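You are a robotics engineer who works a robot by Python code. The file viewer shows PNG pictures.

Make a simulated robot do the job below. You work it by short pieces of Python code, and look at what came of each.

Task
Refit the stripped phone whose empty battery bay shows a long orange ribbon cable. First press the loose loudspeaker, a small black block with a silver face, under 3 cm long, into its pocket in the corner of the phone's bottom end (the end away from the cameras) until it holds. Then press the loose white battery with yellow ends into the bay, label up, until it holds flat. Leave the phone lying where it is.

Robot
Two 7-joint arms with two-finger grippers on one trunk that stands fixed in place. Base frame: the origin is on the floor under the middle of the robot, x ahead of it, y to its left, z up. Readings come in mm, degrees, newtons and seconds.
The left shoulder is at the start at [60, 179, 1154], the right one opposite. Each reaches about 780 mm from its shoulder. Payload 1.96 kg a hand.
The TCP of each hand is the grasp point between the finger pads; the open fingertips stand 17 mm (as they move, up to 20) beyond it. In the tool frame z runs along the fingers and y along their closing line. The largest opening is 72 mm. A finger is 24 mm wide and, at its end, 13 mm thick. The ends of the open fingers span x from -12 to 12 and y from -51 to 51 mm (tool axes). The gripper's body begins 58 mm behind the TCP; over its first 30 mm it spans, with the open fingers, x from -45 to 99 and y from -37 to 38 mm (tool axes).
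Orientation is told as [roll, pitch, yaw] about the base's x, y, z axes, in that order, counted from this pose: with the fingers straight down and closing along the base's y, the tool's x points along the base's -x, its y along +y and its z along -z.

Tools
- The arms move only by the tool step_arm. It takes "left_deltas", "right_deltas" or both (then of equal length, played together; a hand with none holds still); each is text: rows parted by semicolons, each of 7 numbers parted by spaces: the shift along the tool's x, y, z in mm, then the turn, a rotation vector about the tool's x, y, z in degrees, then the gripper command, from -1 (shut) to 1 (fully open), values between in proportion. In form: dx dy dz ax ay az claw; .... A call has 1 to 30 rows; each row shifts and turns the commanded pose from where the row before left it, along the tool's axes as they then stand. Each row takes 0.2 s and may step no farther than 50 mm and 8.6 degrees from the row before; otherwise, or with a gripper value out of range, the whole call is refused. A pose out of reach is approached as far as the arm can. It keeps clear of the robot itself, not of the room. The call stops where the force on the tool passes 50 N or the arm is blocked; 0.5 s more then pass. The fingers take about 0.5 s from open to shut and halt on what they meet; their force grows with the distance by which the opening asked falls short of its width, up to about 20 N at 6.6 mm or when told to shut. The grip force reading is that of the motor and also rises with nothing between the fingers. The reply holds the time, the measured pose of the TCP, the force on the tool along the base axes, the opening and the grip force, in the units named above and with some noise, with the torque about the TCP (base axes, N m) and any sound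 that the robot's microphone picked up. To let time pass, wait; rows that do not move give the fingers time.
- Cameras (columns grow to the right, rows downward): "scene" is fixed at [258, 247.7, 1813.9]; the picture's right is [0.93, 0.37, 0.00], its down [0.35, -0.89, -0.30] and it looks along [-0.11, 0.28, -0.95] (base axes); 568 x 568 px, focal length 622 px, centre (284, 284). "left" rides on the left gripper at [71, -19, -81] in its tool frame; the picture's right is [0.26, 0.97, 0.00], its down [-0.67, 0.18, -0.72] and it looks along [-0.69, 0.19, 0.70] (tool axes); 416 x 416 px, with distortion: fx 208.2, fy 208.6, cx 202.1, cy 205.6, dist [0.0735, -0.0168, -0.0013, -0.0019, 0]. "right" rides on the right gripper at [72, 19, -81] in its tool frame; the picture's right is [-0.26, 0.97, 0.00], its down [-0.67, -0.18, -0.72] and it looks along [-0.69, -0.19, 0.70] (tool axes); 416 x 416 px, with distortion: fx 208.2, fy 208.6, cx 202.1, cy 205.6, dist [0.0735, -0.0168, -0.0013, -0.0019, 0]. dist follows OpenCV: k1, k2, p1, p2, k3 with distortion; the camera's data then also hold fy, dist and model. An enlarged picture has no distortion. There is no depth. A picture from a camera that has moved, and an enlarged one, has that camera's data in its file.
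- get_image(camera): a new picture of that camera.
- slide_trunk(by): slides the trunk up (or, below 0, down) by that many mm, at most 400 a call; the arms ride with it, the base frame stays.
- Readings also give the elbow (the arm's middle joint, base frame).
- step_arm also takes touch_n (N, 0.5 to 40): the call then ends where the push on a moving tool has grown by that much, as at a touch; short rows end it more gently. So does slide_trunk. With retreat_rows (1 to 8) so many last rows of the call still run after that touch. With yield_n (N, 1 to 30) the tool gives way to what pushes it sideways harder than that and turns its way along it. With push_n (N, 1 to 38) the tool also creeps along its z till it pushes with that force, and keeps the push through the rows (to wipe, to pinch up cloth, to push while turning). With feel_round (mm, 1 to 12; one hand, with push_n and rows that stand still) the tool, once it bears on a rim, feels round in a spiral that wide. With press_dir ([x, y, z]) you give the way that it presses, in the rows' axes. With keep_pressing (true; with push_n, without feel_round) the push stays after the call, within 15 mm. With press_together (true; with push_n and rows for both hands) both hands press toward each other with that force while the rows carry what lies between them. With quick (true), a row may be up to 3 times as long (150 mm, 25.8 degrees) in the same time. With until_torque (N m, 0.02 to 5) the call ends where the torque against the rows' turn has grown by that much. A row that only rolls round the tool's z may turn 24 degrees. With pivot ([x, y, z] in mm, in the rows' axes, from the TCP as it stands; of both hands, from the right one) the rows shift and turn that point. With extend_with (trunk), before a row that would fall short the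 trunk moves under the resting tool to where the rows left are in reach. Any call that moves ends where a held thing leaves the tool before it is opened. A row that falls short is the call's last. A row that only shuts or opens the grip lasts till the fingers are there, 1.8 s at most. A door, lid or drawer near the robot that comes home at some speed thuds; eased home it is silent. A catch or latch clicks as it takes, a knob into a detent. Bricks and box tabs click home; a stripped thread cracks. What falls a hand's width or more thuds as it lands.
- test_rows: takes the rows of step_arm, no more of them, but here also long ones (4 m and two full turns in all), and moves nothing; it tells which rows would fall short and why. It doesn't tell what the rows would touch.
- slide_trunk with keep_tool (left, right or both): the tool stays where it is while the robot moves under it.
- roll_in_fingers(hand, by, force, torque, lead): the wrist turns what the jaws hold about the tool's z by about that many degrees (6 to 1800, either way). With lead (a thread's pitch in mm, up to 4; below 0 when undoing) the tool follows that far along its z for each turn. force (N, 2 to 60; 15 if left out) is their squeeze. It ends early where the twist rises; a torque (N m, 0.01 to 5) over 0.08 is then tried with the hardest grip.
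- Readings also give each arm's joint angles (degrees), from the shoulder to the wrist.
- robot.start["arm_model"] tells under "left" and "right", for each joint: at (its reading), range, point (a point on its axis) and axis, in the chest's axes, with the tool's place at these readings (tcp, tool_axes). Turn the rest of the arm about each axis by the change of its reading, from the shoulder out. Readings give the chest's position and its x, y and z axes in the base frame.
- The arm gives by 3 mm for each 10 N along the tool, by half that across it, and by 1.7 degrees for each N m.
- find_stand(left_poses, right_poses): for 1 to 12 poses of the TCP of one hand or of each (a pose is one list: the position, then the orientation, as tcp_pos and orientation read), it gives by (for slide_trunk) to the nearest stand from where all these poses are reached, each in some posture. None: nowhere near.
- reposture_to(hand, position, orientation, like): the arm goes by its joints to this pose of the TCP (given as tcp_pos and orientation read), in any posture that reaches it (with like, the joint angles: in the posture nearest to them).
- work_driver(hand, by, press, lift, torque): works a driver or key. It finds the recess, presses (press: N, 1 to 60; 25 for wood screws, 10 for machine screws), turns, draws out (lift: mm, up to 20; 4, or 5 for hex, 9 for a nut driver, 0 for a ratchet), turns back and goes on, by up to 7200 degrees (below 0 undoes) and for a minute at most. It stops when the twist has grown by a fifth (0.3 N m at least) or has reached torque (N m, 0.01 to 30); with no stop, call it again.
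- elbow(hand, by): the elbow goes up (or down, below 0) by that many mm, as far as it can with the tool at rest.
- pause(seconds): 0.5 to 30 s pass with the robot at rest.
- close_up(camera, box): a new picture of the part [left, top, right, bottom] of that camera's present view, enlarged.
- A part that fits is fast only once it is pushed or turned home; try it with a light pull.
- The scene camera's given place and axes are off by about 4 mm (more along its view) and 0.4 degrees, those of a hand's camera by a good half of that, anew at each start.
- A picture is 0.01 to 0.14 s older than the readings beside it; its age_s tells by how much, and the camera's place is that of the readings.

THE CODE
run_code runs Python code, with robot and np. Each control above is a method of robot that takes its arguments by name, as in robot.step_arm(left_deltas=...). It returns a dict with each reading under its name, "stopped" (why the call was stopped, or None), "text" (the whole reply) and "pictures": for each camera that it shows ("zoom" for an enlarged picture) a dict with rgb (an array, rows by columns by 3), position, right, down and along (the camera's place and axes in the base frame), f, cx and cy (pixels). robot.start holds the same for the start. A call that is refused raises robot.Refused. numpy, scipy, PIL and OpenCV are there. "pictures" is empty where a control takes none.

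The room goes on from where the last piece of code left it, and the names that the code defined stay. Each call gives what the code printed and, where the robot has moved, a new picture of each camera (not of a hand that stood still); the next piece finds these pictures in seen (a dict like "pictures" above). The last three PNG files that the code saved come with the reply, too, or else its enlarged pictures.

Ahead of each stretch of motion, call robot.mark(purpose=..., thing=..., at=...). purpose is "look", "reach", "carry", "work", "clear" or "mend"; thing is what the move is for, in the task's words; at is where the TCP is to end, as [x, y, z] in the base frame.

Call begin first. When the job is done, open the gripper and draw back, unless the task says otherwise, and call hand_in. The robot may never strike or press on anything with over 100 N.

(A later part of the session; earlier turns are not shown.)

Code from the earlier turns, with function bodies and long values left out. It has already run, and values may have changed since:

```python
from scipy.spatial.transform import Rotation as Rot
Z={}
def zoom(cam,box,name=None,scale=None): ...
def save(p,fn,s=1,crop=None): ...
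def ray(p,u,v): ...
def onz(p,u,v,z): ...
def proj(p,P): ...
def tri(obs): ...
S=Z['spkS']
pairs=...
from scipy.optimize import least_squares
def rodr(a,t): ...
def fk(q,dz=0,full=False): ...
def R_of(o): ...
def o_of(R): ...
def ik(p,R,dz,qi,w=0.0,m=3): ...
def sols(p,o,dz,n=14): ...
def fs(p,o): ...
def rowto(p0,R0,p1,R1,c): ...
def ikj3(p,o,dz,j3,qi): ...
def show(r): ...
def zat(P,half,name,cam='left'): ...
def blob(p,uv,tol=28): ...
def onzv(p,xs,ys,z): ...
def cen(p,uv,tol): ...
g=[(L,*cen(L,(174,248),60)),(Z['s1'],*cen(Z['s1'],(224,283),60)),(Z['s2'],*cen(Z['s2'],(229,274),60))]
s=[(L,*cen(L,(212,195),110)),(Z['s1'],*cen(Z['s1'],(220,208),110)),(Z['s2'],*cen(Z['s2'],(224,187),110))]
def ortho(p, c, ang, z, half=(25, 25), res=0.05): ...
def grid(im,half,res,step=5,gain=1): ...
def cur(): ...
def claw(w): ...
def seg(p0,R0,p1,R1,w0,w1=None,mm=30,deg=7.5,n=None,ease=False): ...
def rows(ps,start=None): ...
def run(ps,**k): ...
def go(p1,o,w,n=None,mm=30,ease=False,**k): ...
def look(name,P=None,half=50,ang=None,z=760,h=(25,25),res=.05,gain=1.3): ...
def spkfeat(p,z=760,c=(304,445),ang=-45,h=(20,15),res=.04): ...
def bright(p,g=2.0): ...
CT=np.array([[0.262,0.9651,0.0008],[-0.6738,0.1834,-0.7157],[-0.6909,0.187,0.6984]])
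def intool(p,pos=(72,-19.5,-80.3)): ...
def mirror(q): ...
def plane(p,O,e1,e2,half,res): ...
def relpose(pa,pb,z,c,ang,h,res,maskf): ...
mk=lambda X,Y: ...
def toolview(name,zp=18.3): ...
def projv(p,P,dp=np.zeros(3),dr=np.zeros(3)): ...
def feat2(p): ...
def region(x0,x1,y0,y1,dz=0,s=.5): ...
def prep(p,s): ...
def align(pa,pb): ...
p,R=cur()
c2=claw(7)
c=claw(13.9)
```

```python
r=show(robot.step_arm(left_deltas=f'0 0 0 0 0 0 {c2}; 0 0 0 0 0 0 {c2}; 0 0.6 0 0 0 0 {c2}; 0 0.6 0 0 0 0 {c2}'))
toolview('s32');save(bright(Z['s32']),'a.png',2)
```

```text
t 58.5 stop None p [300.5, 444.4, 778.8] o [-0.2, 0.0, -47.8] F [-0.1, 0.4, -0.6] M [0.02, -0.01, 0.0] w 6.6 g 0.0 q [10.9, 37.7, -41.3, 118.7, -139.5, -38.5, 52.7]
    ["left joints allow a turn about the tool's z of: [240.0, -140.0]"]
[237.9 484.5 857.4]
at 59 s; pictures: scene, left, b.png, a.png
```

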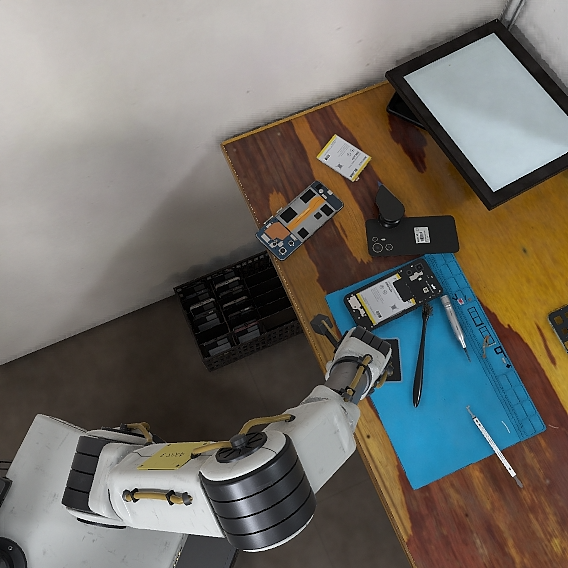

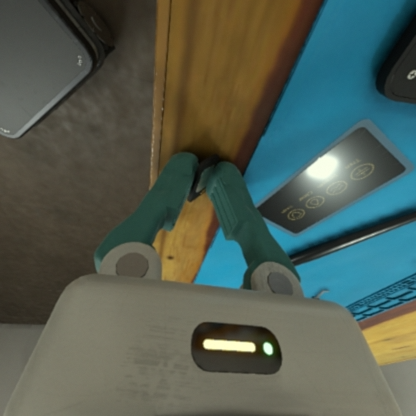

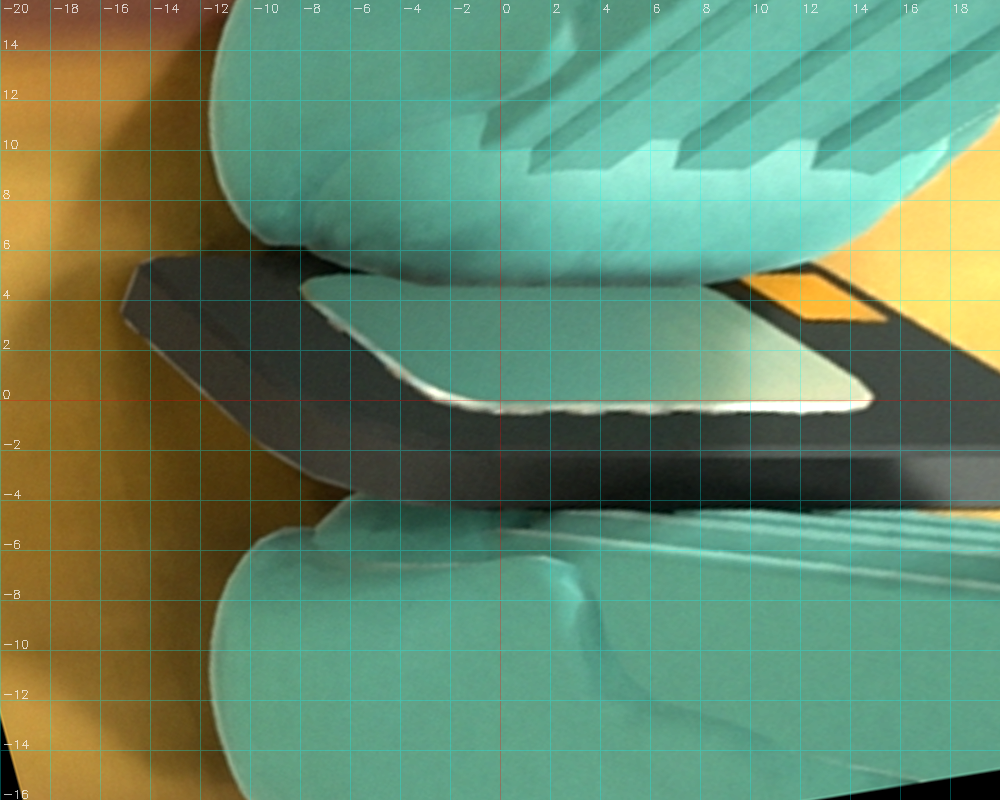

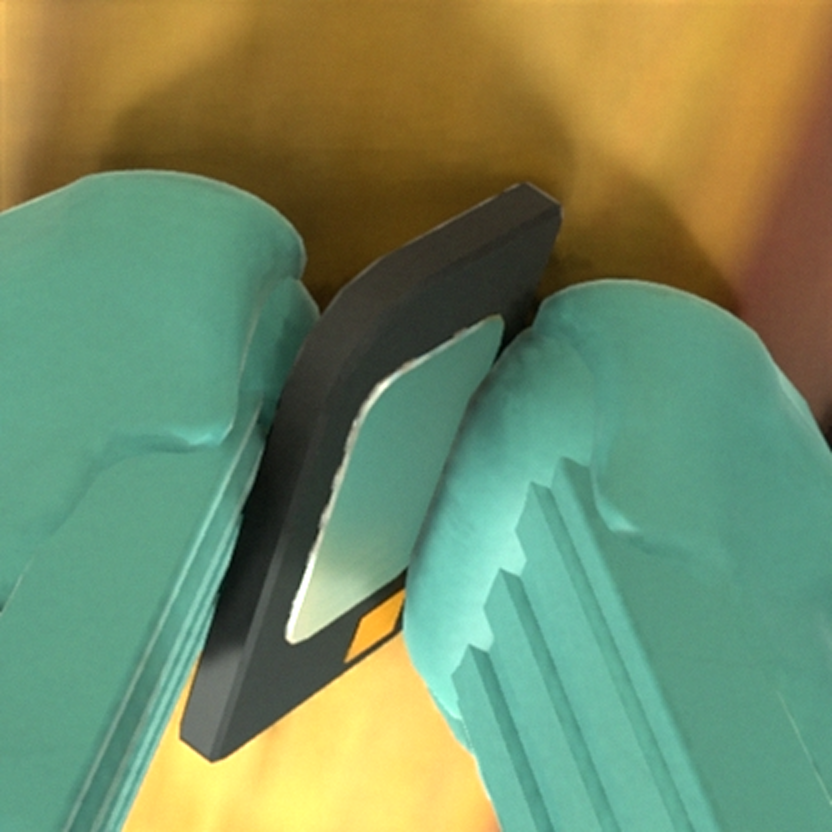

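```python
r=show(robot.step_arm(left_deltas='0 0 0 0 0 0 -1; 0 0 0 0 0 0 -1'))
toolview('s33');save(bright(Z['s33']),'a.png',2)
```

```text
t 59.4 stop None p [300.6, 444.2, 778.8] o [0.2, -0.3, -47.7] F [0.4, -1.1, 0.3] M [-0.04, 0.02, 0.01] w 2.3 g 16.4 q [11.2, 37.5, -41.1, 119.0, -139.2, -38.1, 52.2]
    ["left joints allow a turn about the tool's z of: [240.0, -140.0]"]
[238.  485.3 858. ]
at 59 s; pictures: scene, left, b.png, a.png
```

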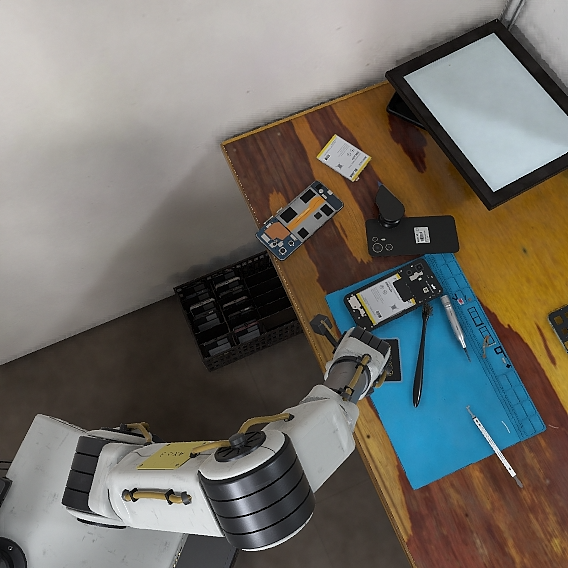

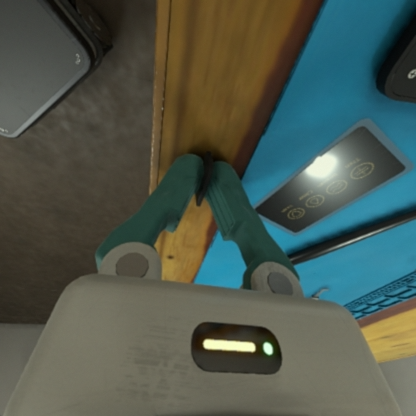

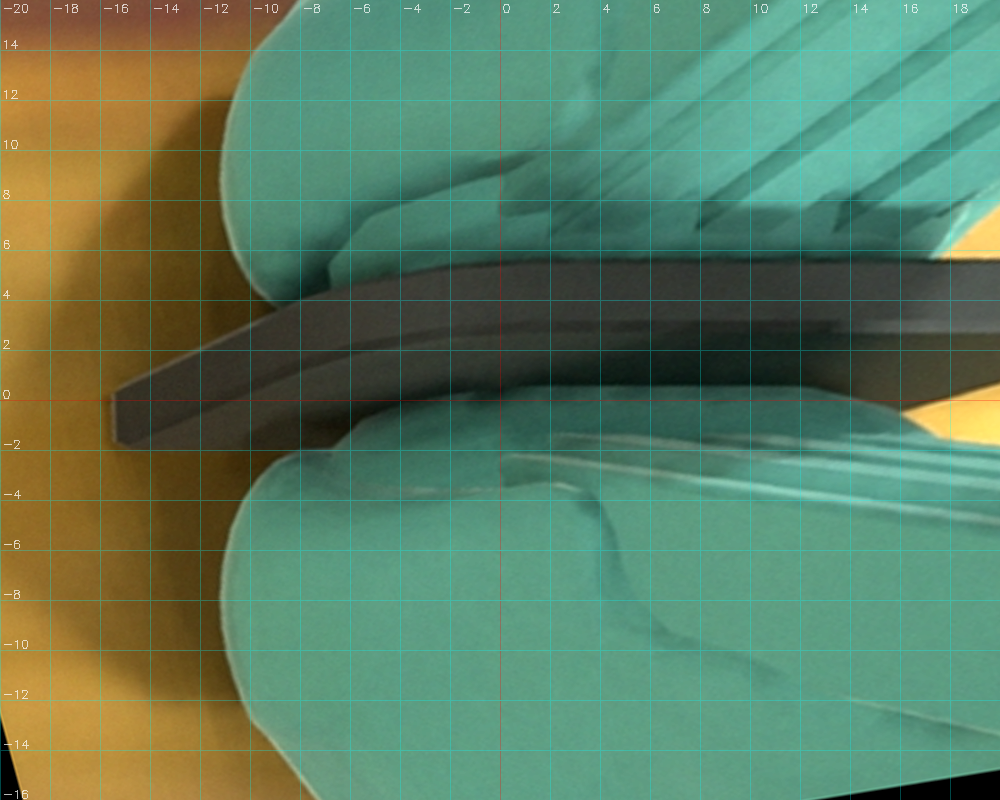

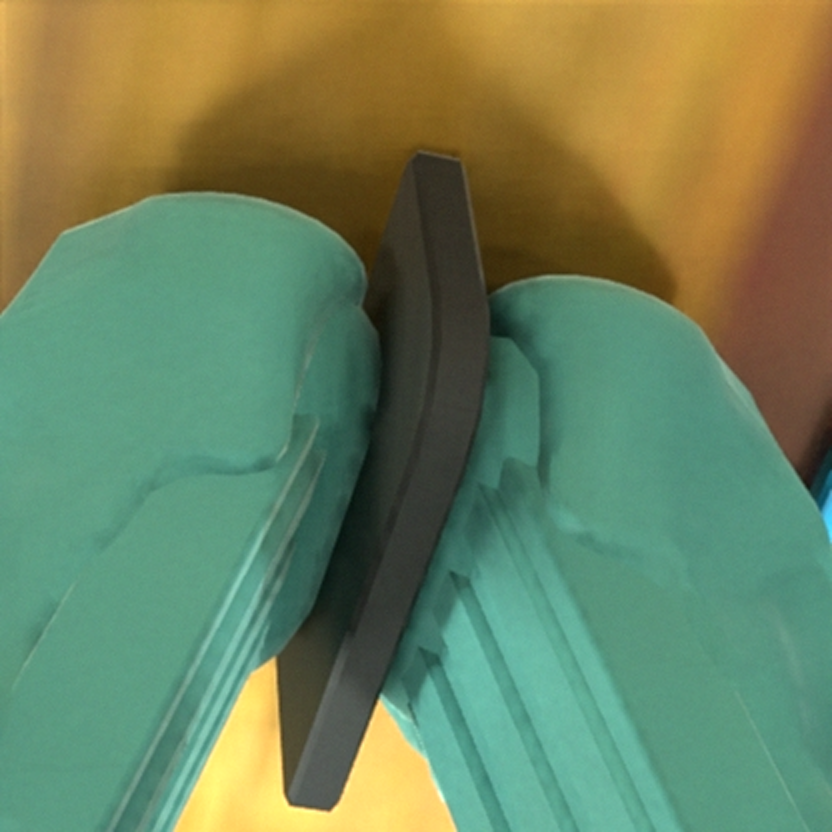

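```python
known=[((S,324,323),onz(*g[2],760)),((S,266,263),onz(*s[2],760))]
for n,a,b in pairs:
    z={'lens':758.5,'lens2':758.5,'lens3':758.5,'circ':758.5,'scr1':759.5,'scr2':759.5,'corner':759.5}.get(n)
    if z: known.append((a,onz(*b,z)))
def fcal(x):
    o=[]
    for (p,u,v),X in known: o+=list((projv(p,X[None],x[:3],x[3:])[0]-[u,v])*1100/p['f']/1.5)
    return np.r_[o,x[:3]/4,x[3:]/.4]
xc=least_squares(fcal,np.zeros(6)).x;print(xc,fcal(xc))
def scorr(p):
    q=dict(p);Rr=Rot.from_rotvec(np.radians(xc[3:])).as_matrix();q['position']=p['position']+xc[:3]
    for k in('right','down','along'):q[k]=Rr@p[k]
    return q
Pc=scorr(Z['phone'])
c0=onz(Pc,565/2,525/2,763);print(c0)
save(grid(ortho(Pc,c0,65,763,(90,45),.12),(90,45),.12,step=10,gain=1.5),'a.png')
Bc=scorr(Z['bat']);cb=onz(Bc,293,286,762);print(cb)
save(grid(ortho(Bc,cb,-15,762,(55,40),.1),(55,40),.1,step=10,gain=1.3),'b.png')
```

```text
[ 0.87  0.94 -0.17  0.07 -0.24 -0.27] [-0.39 -0.07 -0.51 -0.32  0.24 -0.15  0.43 -0.22  0.09  0.35 -0.1   0.69
 -0.18 -0.3   0.37 -0.03  0.19  0.07  0.22  0.24 -0.04  0.18 -0.6  -0.68]
[123.55 684.46 763.  ]
[155.17 836.78 762.  ]
at 59 s; pictures: a.png, b.png
```

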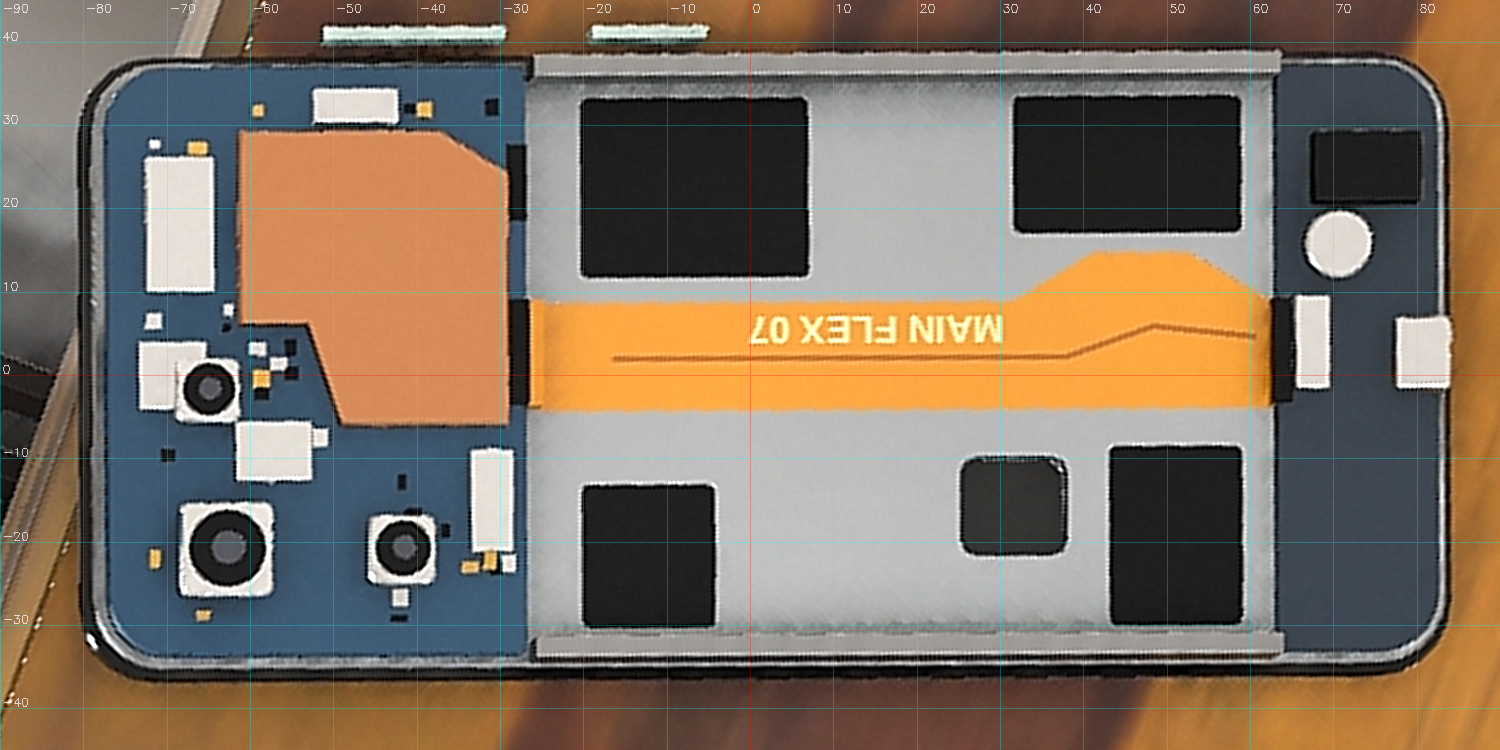

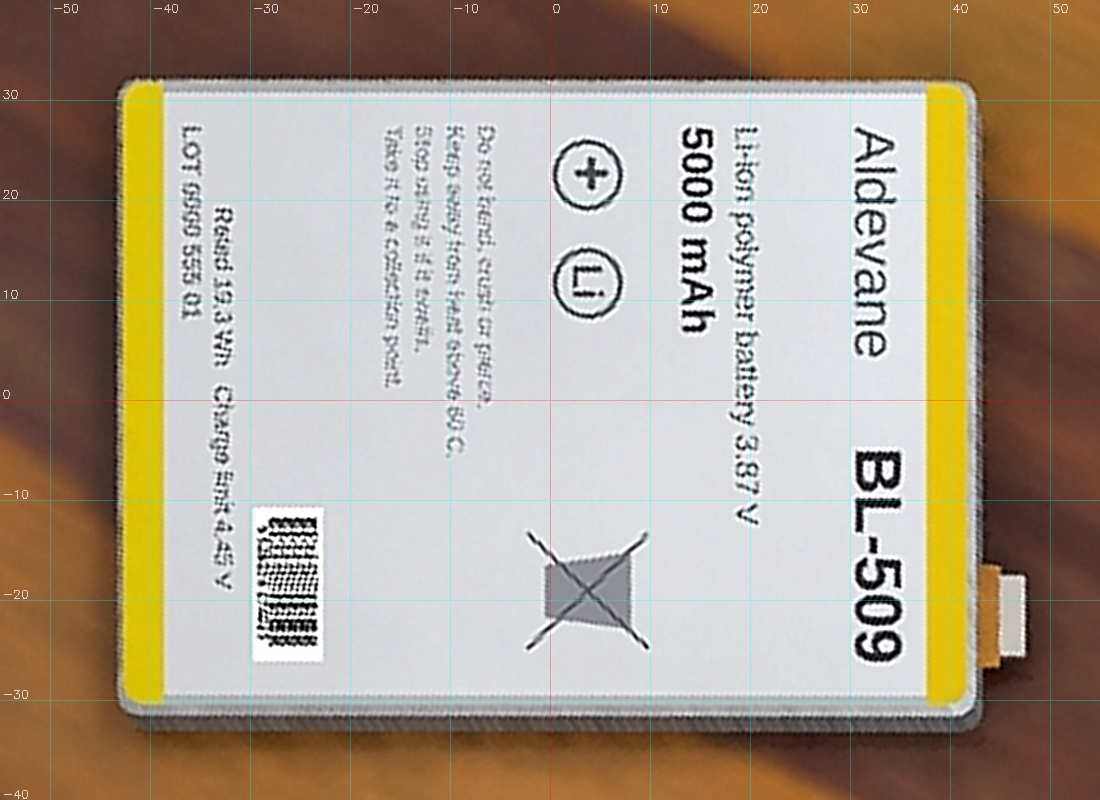

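```python
UA=65.1;U=np.array([np.cos(np.radians(UA)),np.sin(np.radians(UA)),0]);V=np.array([-U[1],U[0],0])
def ph(u,v,z): return np.array([c0[0],c0[1],0])+u*U+v*V+[0,0,z]
def toph(p): d=np.array(p)-[c0[0],c0[1],0];return np.array([d@U,d@V,d[2]])
p,R=cur();o=o_of(R)
tgt=ph(62,-18,822)
ps=[(p+[1,1,8],R,0),(p+[3,6,24],R_of([0,0,o[2]-4]),0)]
pa=ps[-1][0];N=21
for i in range(1,N+1):
    s_=i/N;e=.5-.5*np.cos(np.pi*s_);e=.6*e+.4*s_
    q=pa+(tgt-pa)*e;q[2]=pa[2]+(tgt[2]-pa[2])*min(1,s_*5)+10*np.sin(np.pi*s_)
    ps.append((q,R_of([0,0,o[2]-4+(-204.9-o[2]+4)*s_]),0))
print(robot.test_rows(left_deltas=rows(ps+[(ph(66,-18,785),R_of([0,0,155.1]),0),(ph(78,-18,785),R_of([0,0,155.1]),0),(ph(82,-18,785),R_of([0,0,155.1]),0)]))['text'])
```

```text
every row is in reach
at 59 s; pictures: scene
```

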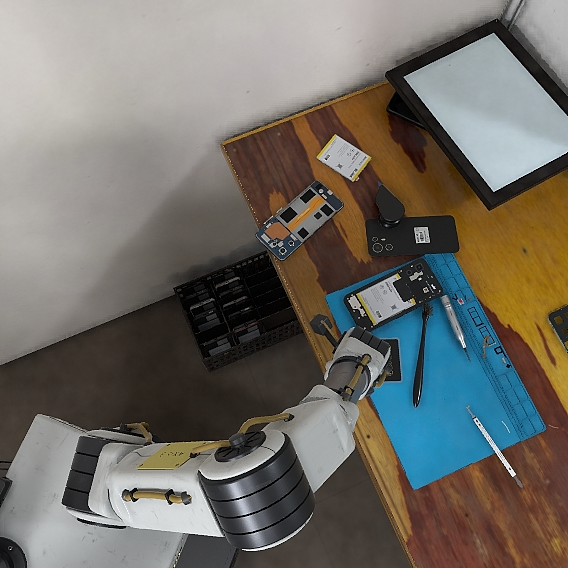

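```python
robot.mark(purpose='carry',thing='loudspeaker',at=[float(x) for x in ph(66,-18,785)])
r=run(ps)
print(toph(cur()[0]))
def phview(name,P=None,half=60,z=763,h=(30,30),res=.06,gain=1.5,fn='b.png',raw='a.png',step=5):
    if P is None: P=ph(70,-15,z)
    q=zat(P,half,name)
    if raw: save(bright(q,gain),raw,2)
    save(grid(ortho(q,P,UA,z,h,res),h,res,gain=gain,step=step),fn);print('cam',toph(q['position']));return q
phview('p1');
```

```text
t 64.4 stop None p [167.0, 734.4, 823.2] o [0.2, -0.3, 154.9] F [-0.3, -0.1, 0.1] M [-0.01, 0.01, 0.0] w 2.3 g 16.4 q [64.0, 69.0, -39.0, 45.7, -142.8, -74.5, -116.8]
    ["left joints allow a turn about the tool's z of: [60.0, -290.0]"]
[ 63.59 -18.38 823.2 ]
cam [ 83.1  -89.37 902.9 ]
at 64 s; pictures: scene, left, a.png, b.png
```

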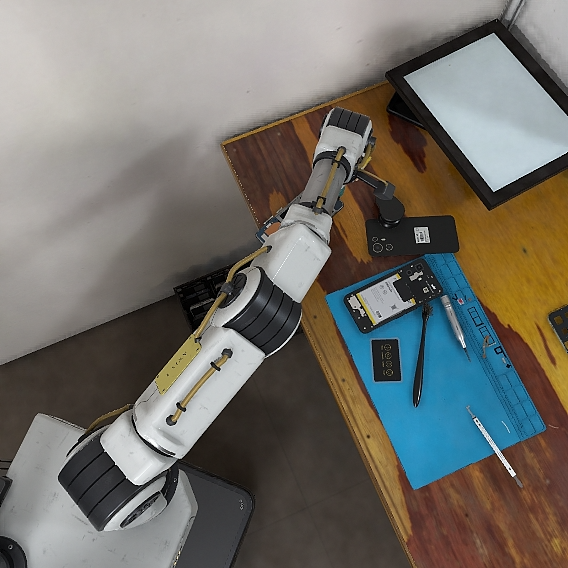

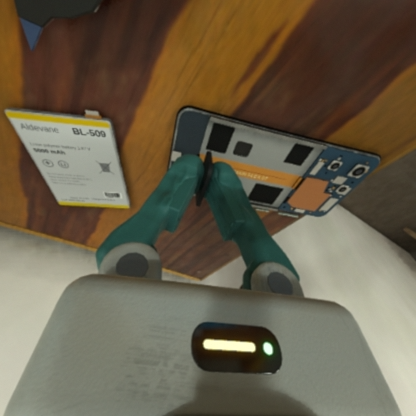

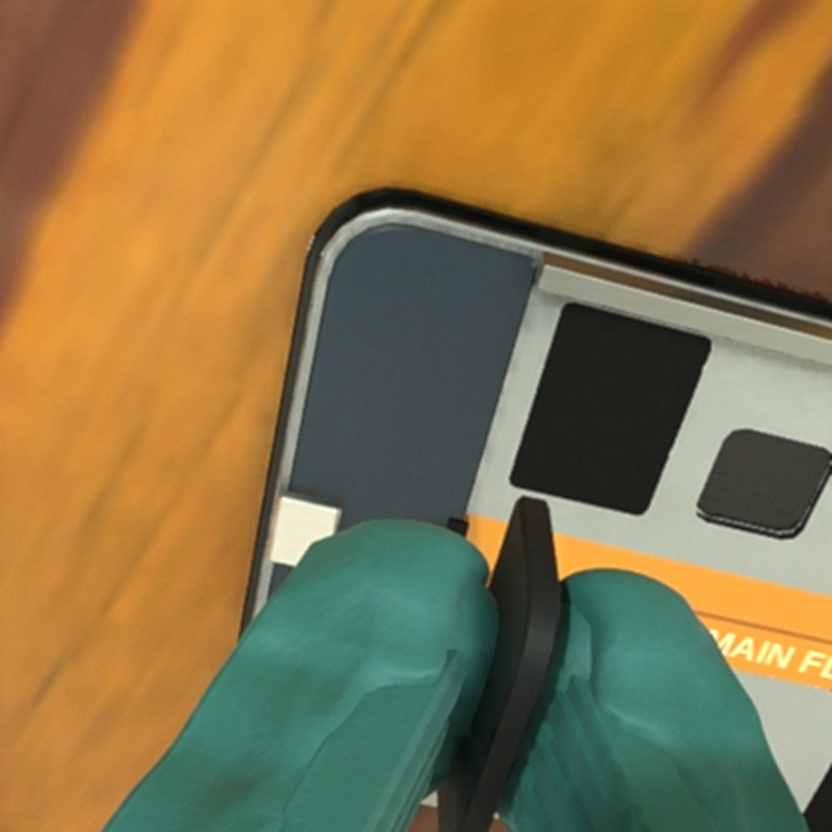

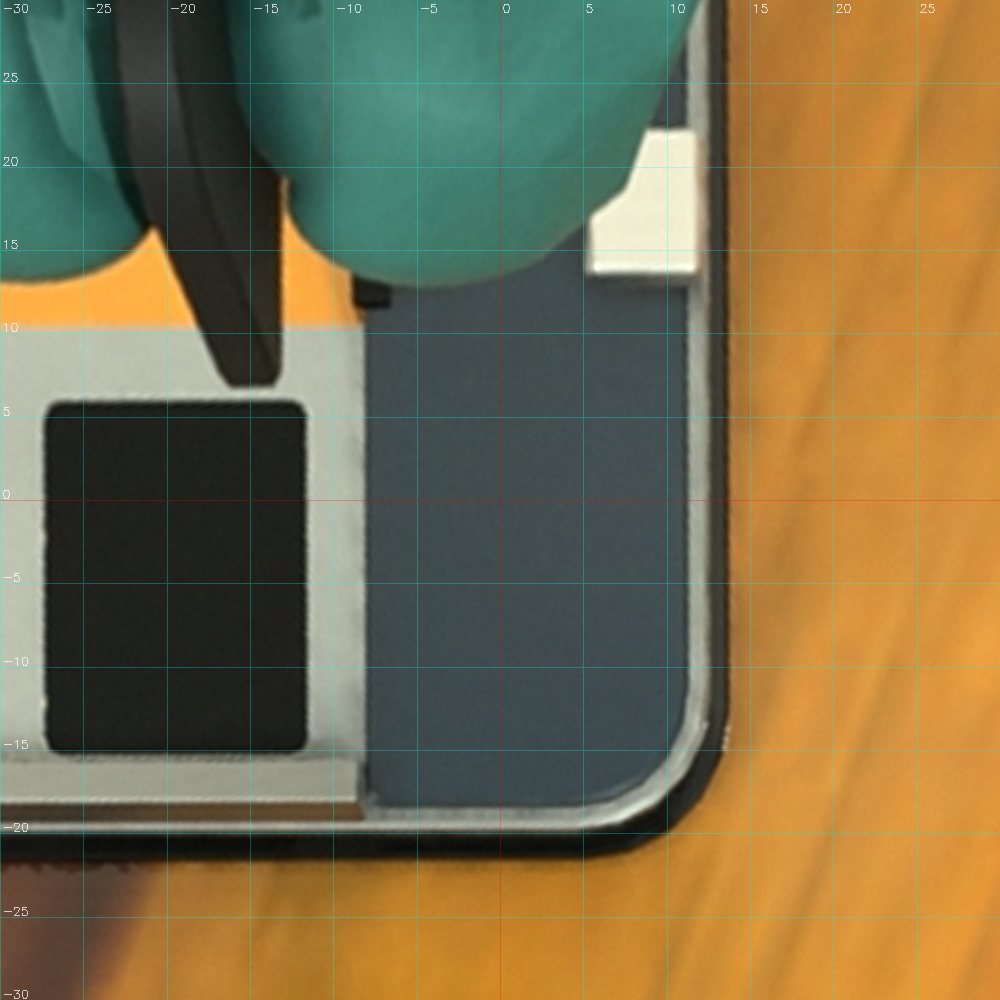

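```python
pb=zoom('left',[0,85,140,225],'batL');pp=zoom('left',[165,55,385,275],'phL');pb2=zoom('left',[60,90,130,160],'batL2');pp2=zoom('left',[275,120,385,230],'phL2')
save(grid(ortho(pp,c0,65,763,(90,45),.12),(90,45),.12,step=10,gain=1.3),'a.png')
save(grid(ortho(pb,cb,-15,762,(55,40),.1),(55,40),.1,step=10,gain=1.2),'b.png')
save(np.hstack([bright(pb2,1.2),bright(pp2,1.4)]),'c.png',2)
```

```text
at 64 s; pictures: a.png, b.png, c.png
```

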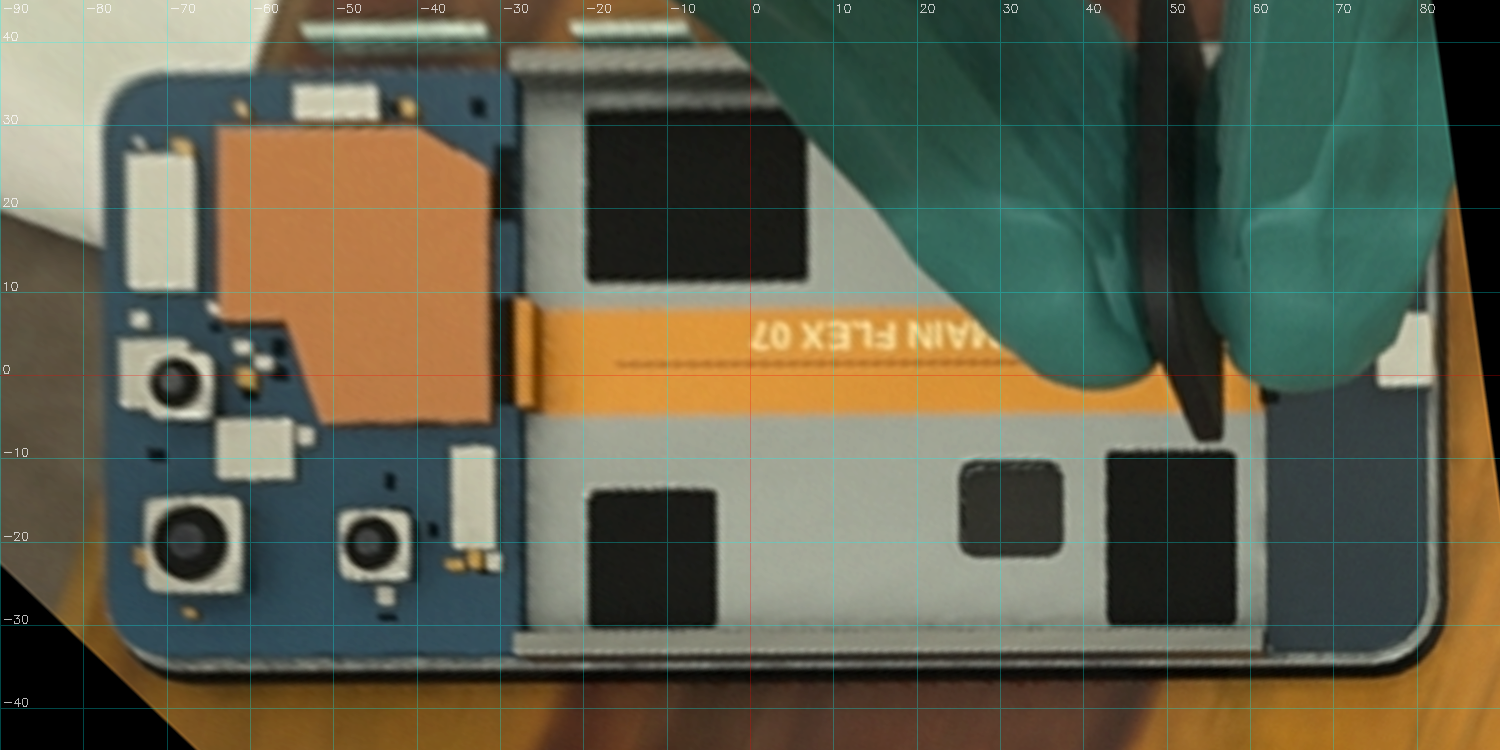

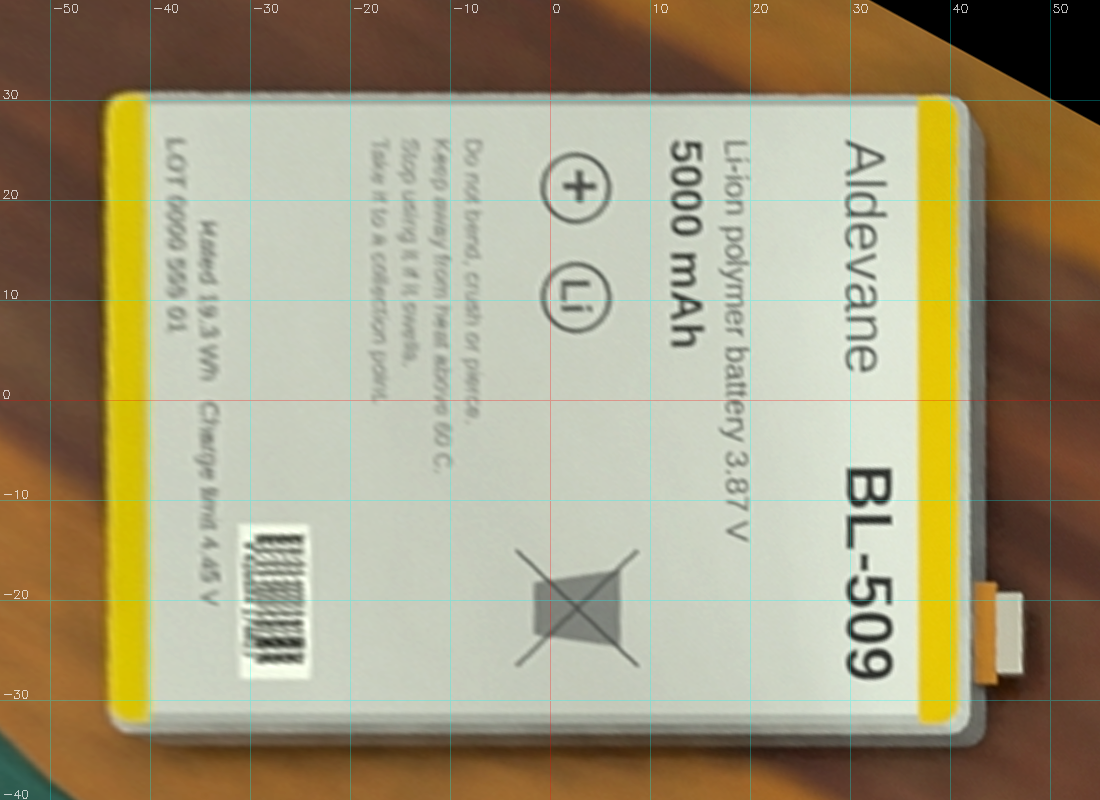

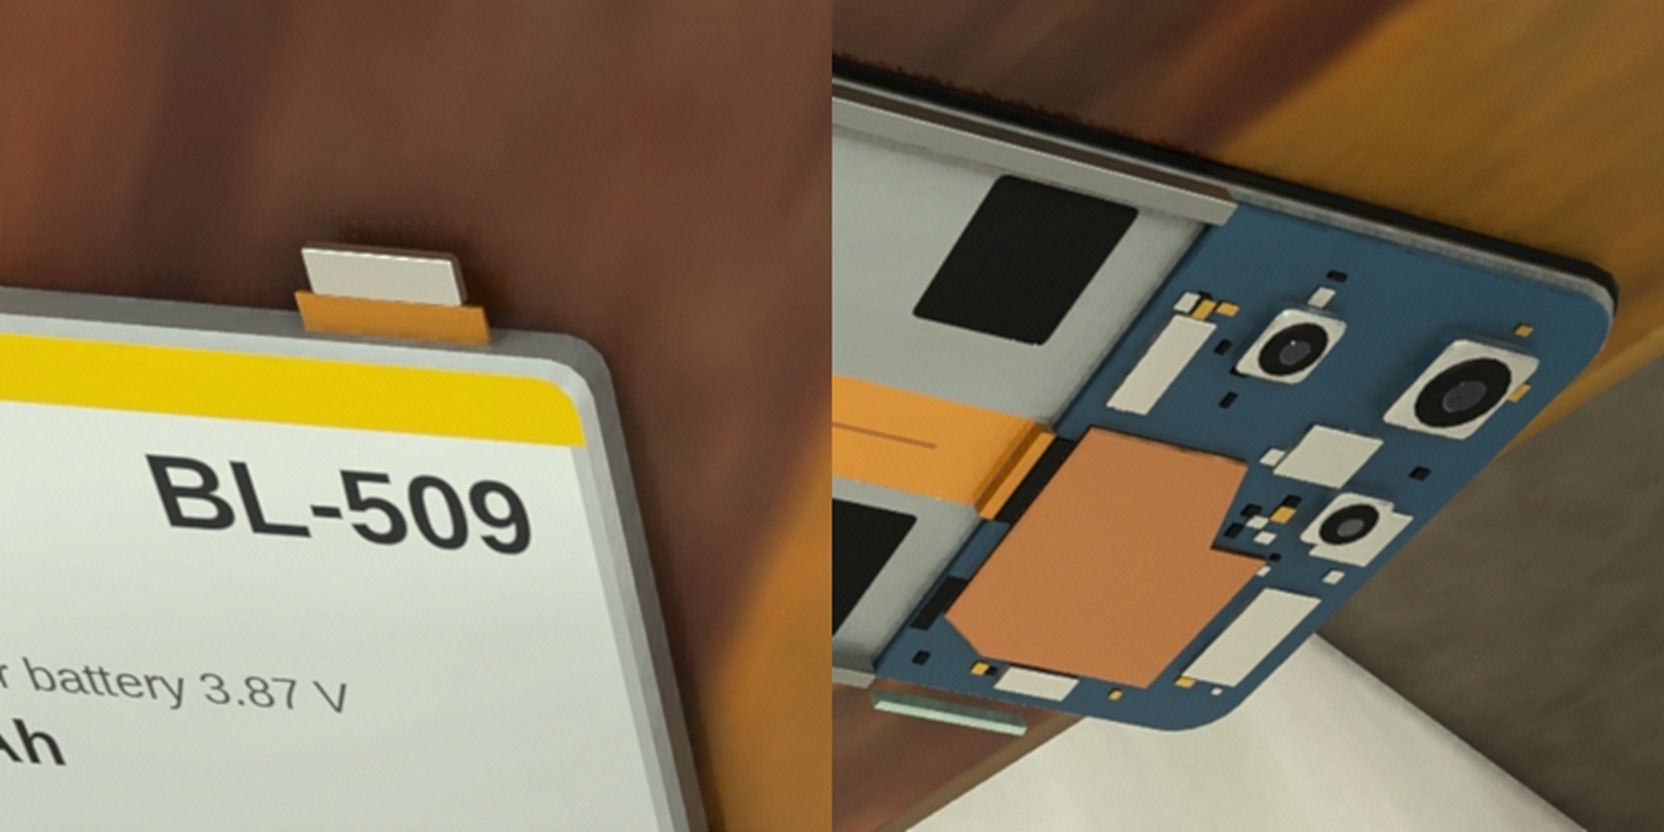

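```python
CP=np.array([72,-19.6,-80.3])
def camtcp(q):
    Rc=np.array([q['right'],q['down'],q['along']]).T;Rt=Rot.from_matrix(Rc@CT).as_matrix()
    return q['position']-Rt@CP,Rt
st=camtcp(Z['p1']);print(toph(st[0]),o_of(st[1]))
Rv=R_of([0,0,155.0])
ps=seg(*st,ph(63.3,-17.6,787),Rv,0,n=4,ease=True)
r=show(robot.step_arm(left_deltas=rows(ps,st)))
q=phview('p2',z=761);print(toph(camtcp(q)[0]),toph(cur()[0]))
```

```text
[ 63.2  -17.03 822.98] [  0.3   -0.22 155.  ]
t 65.6 stop None p [167.7, 733.8, 786.8] o [0.1, 0.1, 155.0] F [-0.2, 0.7, -0.2] M [0.04, -0.02, -0.02] w 2.3 g 16.5 q [64.1, 72.3, -38.1, 46.3, -141.3, -70.6, -117.3]
    ["left joints allow a turn about the tool's z of: [60.0, -290.0]"]
cam [ 82.76 -90.08 865.2 ]
[ 63.06 -18.09 784.91] [ 63.34 -19.27 786.8 ]
at 66 s; pictures: scene, left, a.png, b.png
```

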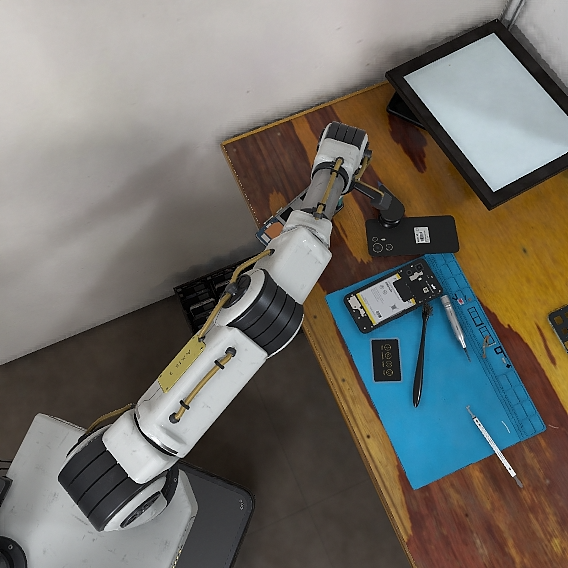

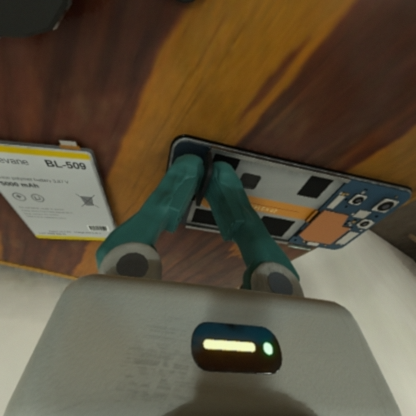

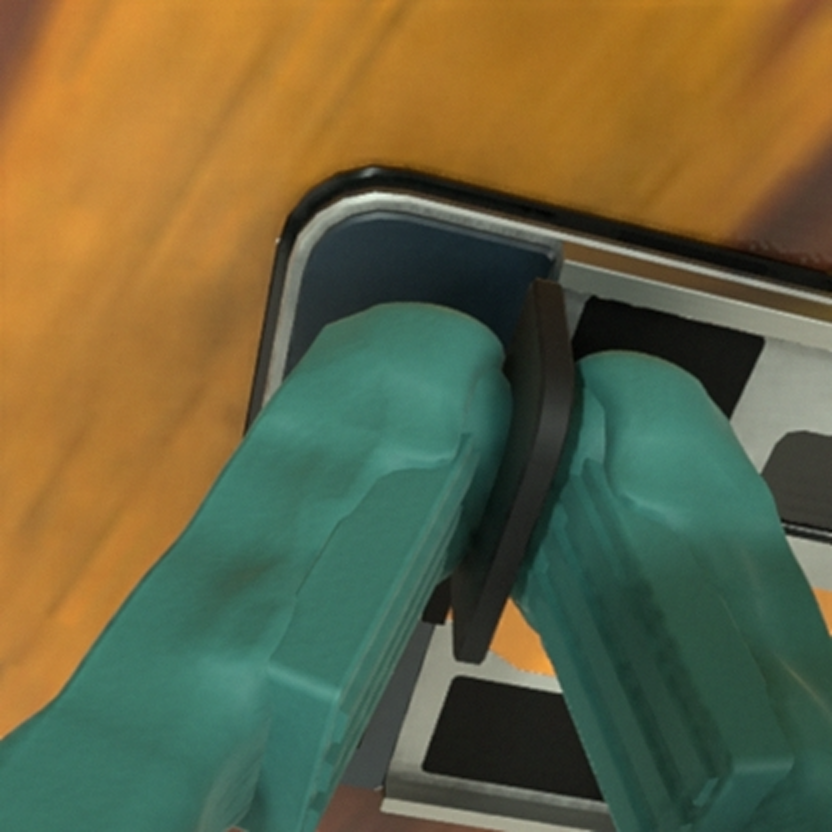

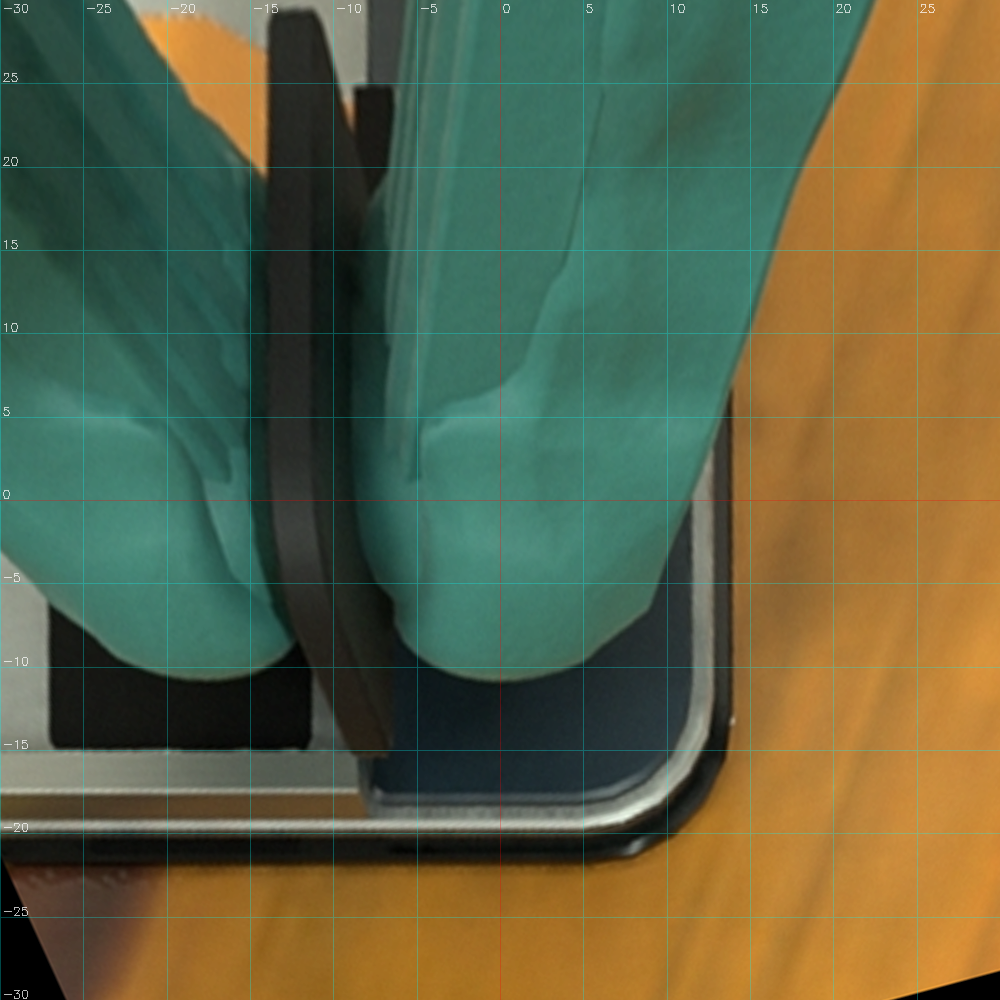

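```python
r=show(robot.step_arm(left_deltas='-0.6 -0.6 1.2 0 0 0 -1; 0 0 0.8 0 0 0 -1; '+'; '.join(['0 0 0.5 0 0 0 -1']*10),touch_n=1.5))
q=phview('p3',z=761,raw=None,fn='c.png');print(toph(camtcp(q)[0]),toph(cur()[0]))
```

```text
t 68.2 stop stopped in row 11 (left hand): the force on the tool changed by as much as was asked; the commanded pose now lies on the row's line, as far along as the tool got p [167.7, 734.7, 782.4] o [0.0, 0.0, 155.0] F [-0.6, 0.5, 1.4] M [-0.01, -0.02, 0.01] w 2.3 g 16.8 q [64.4, 73.2, -38.0, 45.2, -141.2, -70.5, -117.0]
    ["left joints allow a turn about the tool's z of: [60.0, -290.0]", "stopped in row 11 (left hand): the force on the tool changed by as much as was asked; the commanded pose now lies on the row's line, as far along as the tool got"]
cam [ 83.97 -88.41 862.  ]
[ 64.45 -16.37 781.72] [ 64.16 -18.89 782.4 ]
at 68 s; pictures: scene, left, c.png
```

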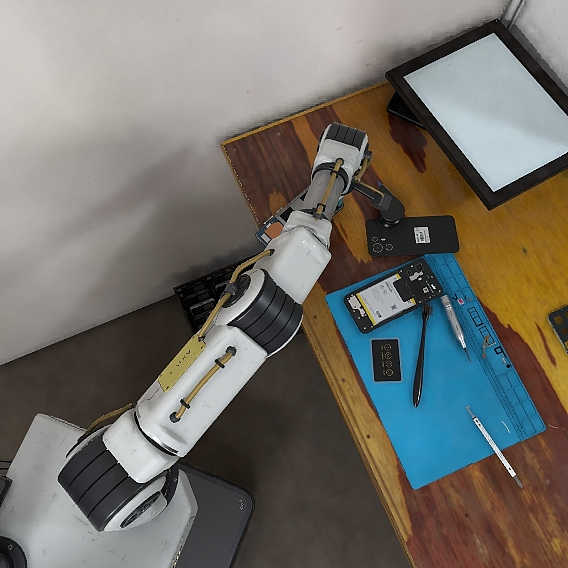

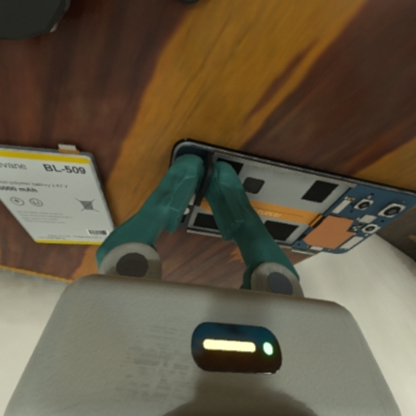

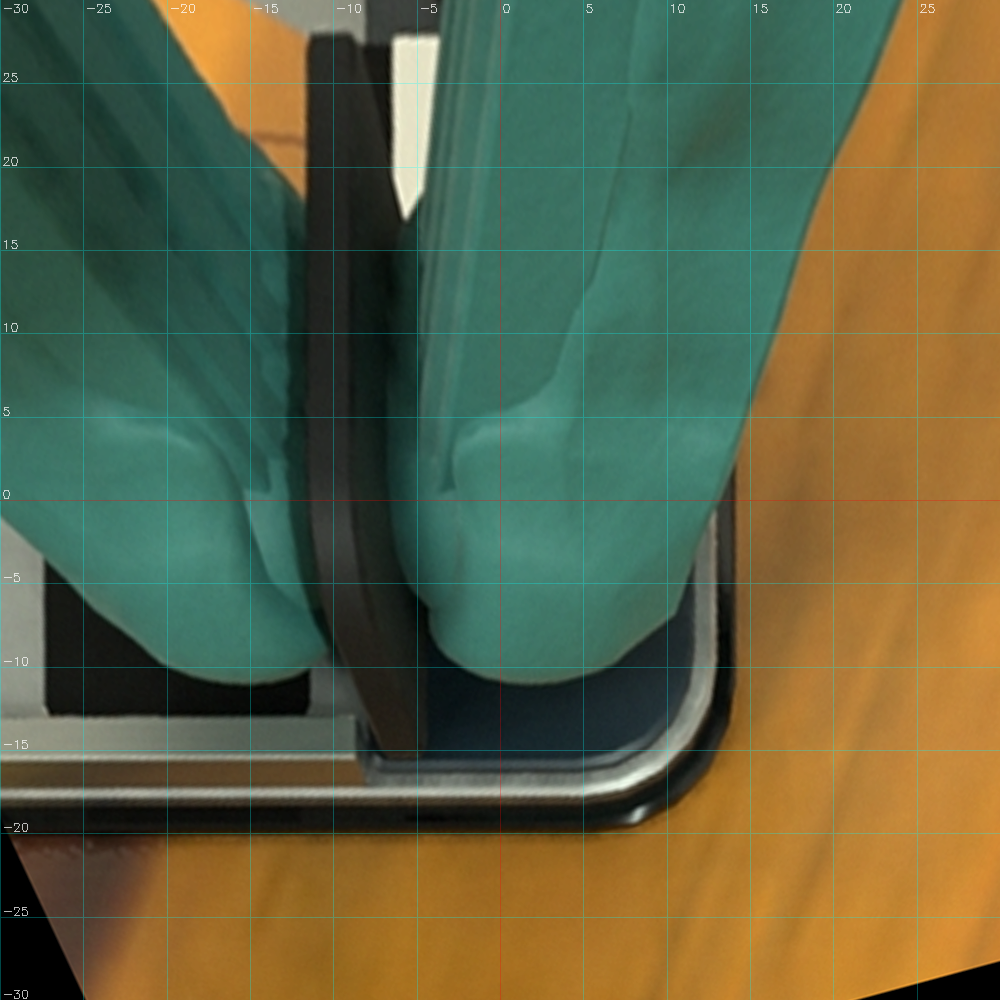

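```python
robot.mark(purpose='carry',thing='loudspeaker',at=[float(x) for x in ph(71,-17.5,782.3)])
c=claw(7.5)
r=show(robot.step_arm(left_deltas=f'0 0 -0.4 0 0 0 -1; 0 0 0 0 0 0 {c}; 0 -1.5 0 0 0 0 {c}; 0 -1.5 0 0 0 0 {c}; 0 -1.3 0 0 0 0 {c}'))
q=phview('p4',z=761);print(toph(camtcp(q)[0]),toph(cur()[0]))
```

```text
t 69.6 stop None p [167.8, 738.2, 782.6] o [-0.2, -0.4, 154.9] F [-0.8, -1.1, 1.1] M [0.0, -0.01, 0.0] w 15.5 g 13.2 q [64.9, 74.2, -38.3, 42.9, -141.2, -71.1, -116.2]
    ["left joints allow a turn about the tool's z of: [60.0, -290.0]"]
cam [ 87.73 -90.09 863.  ]
[ 68.48 -17.61 783.05] [ 67.38 -17.51 782.6 ]
at 70 s; pictures: scene, left, a.png, b.png
```

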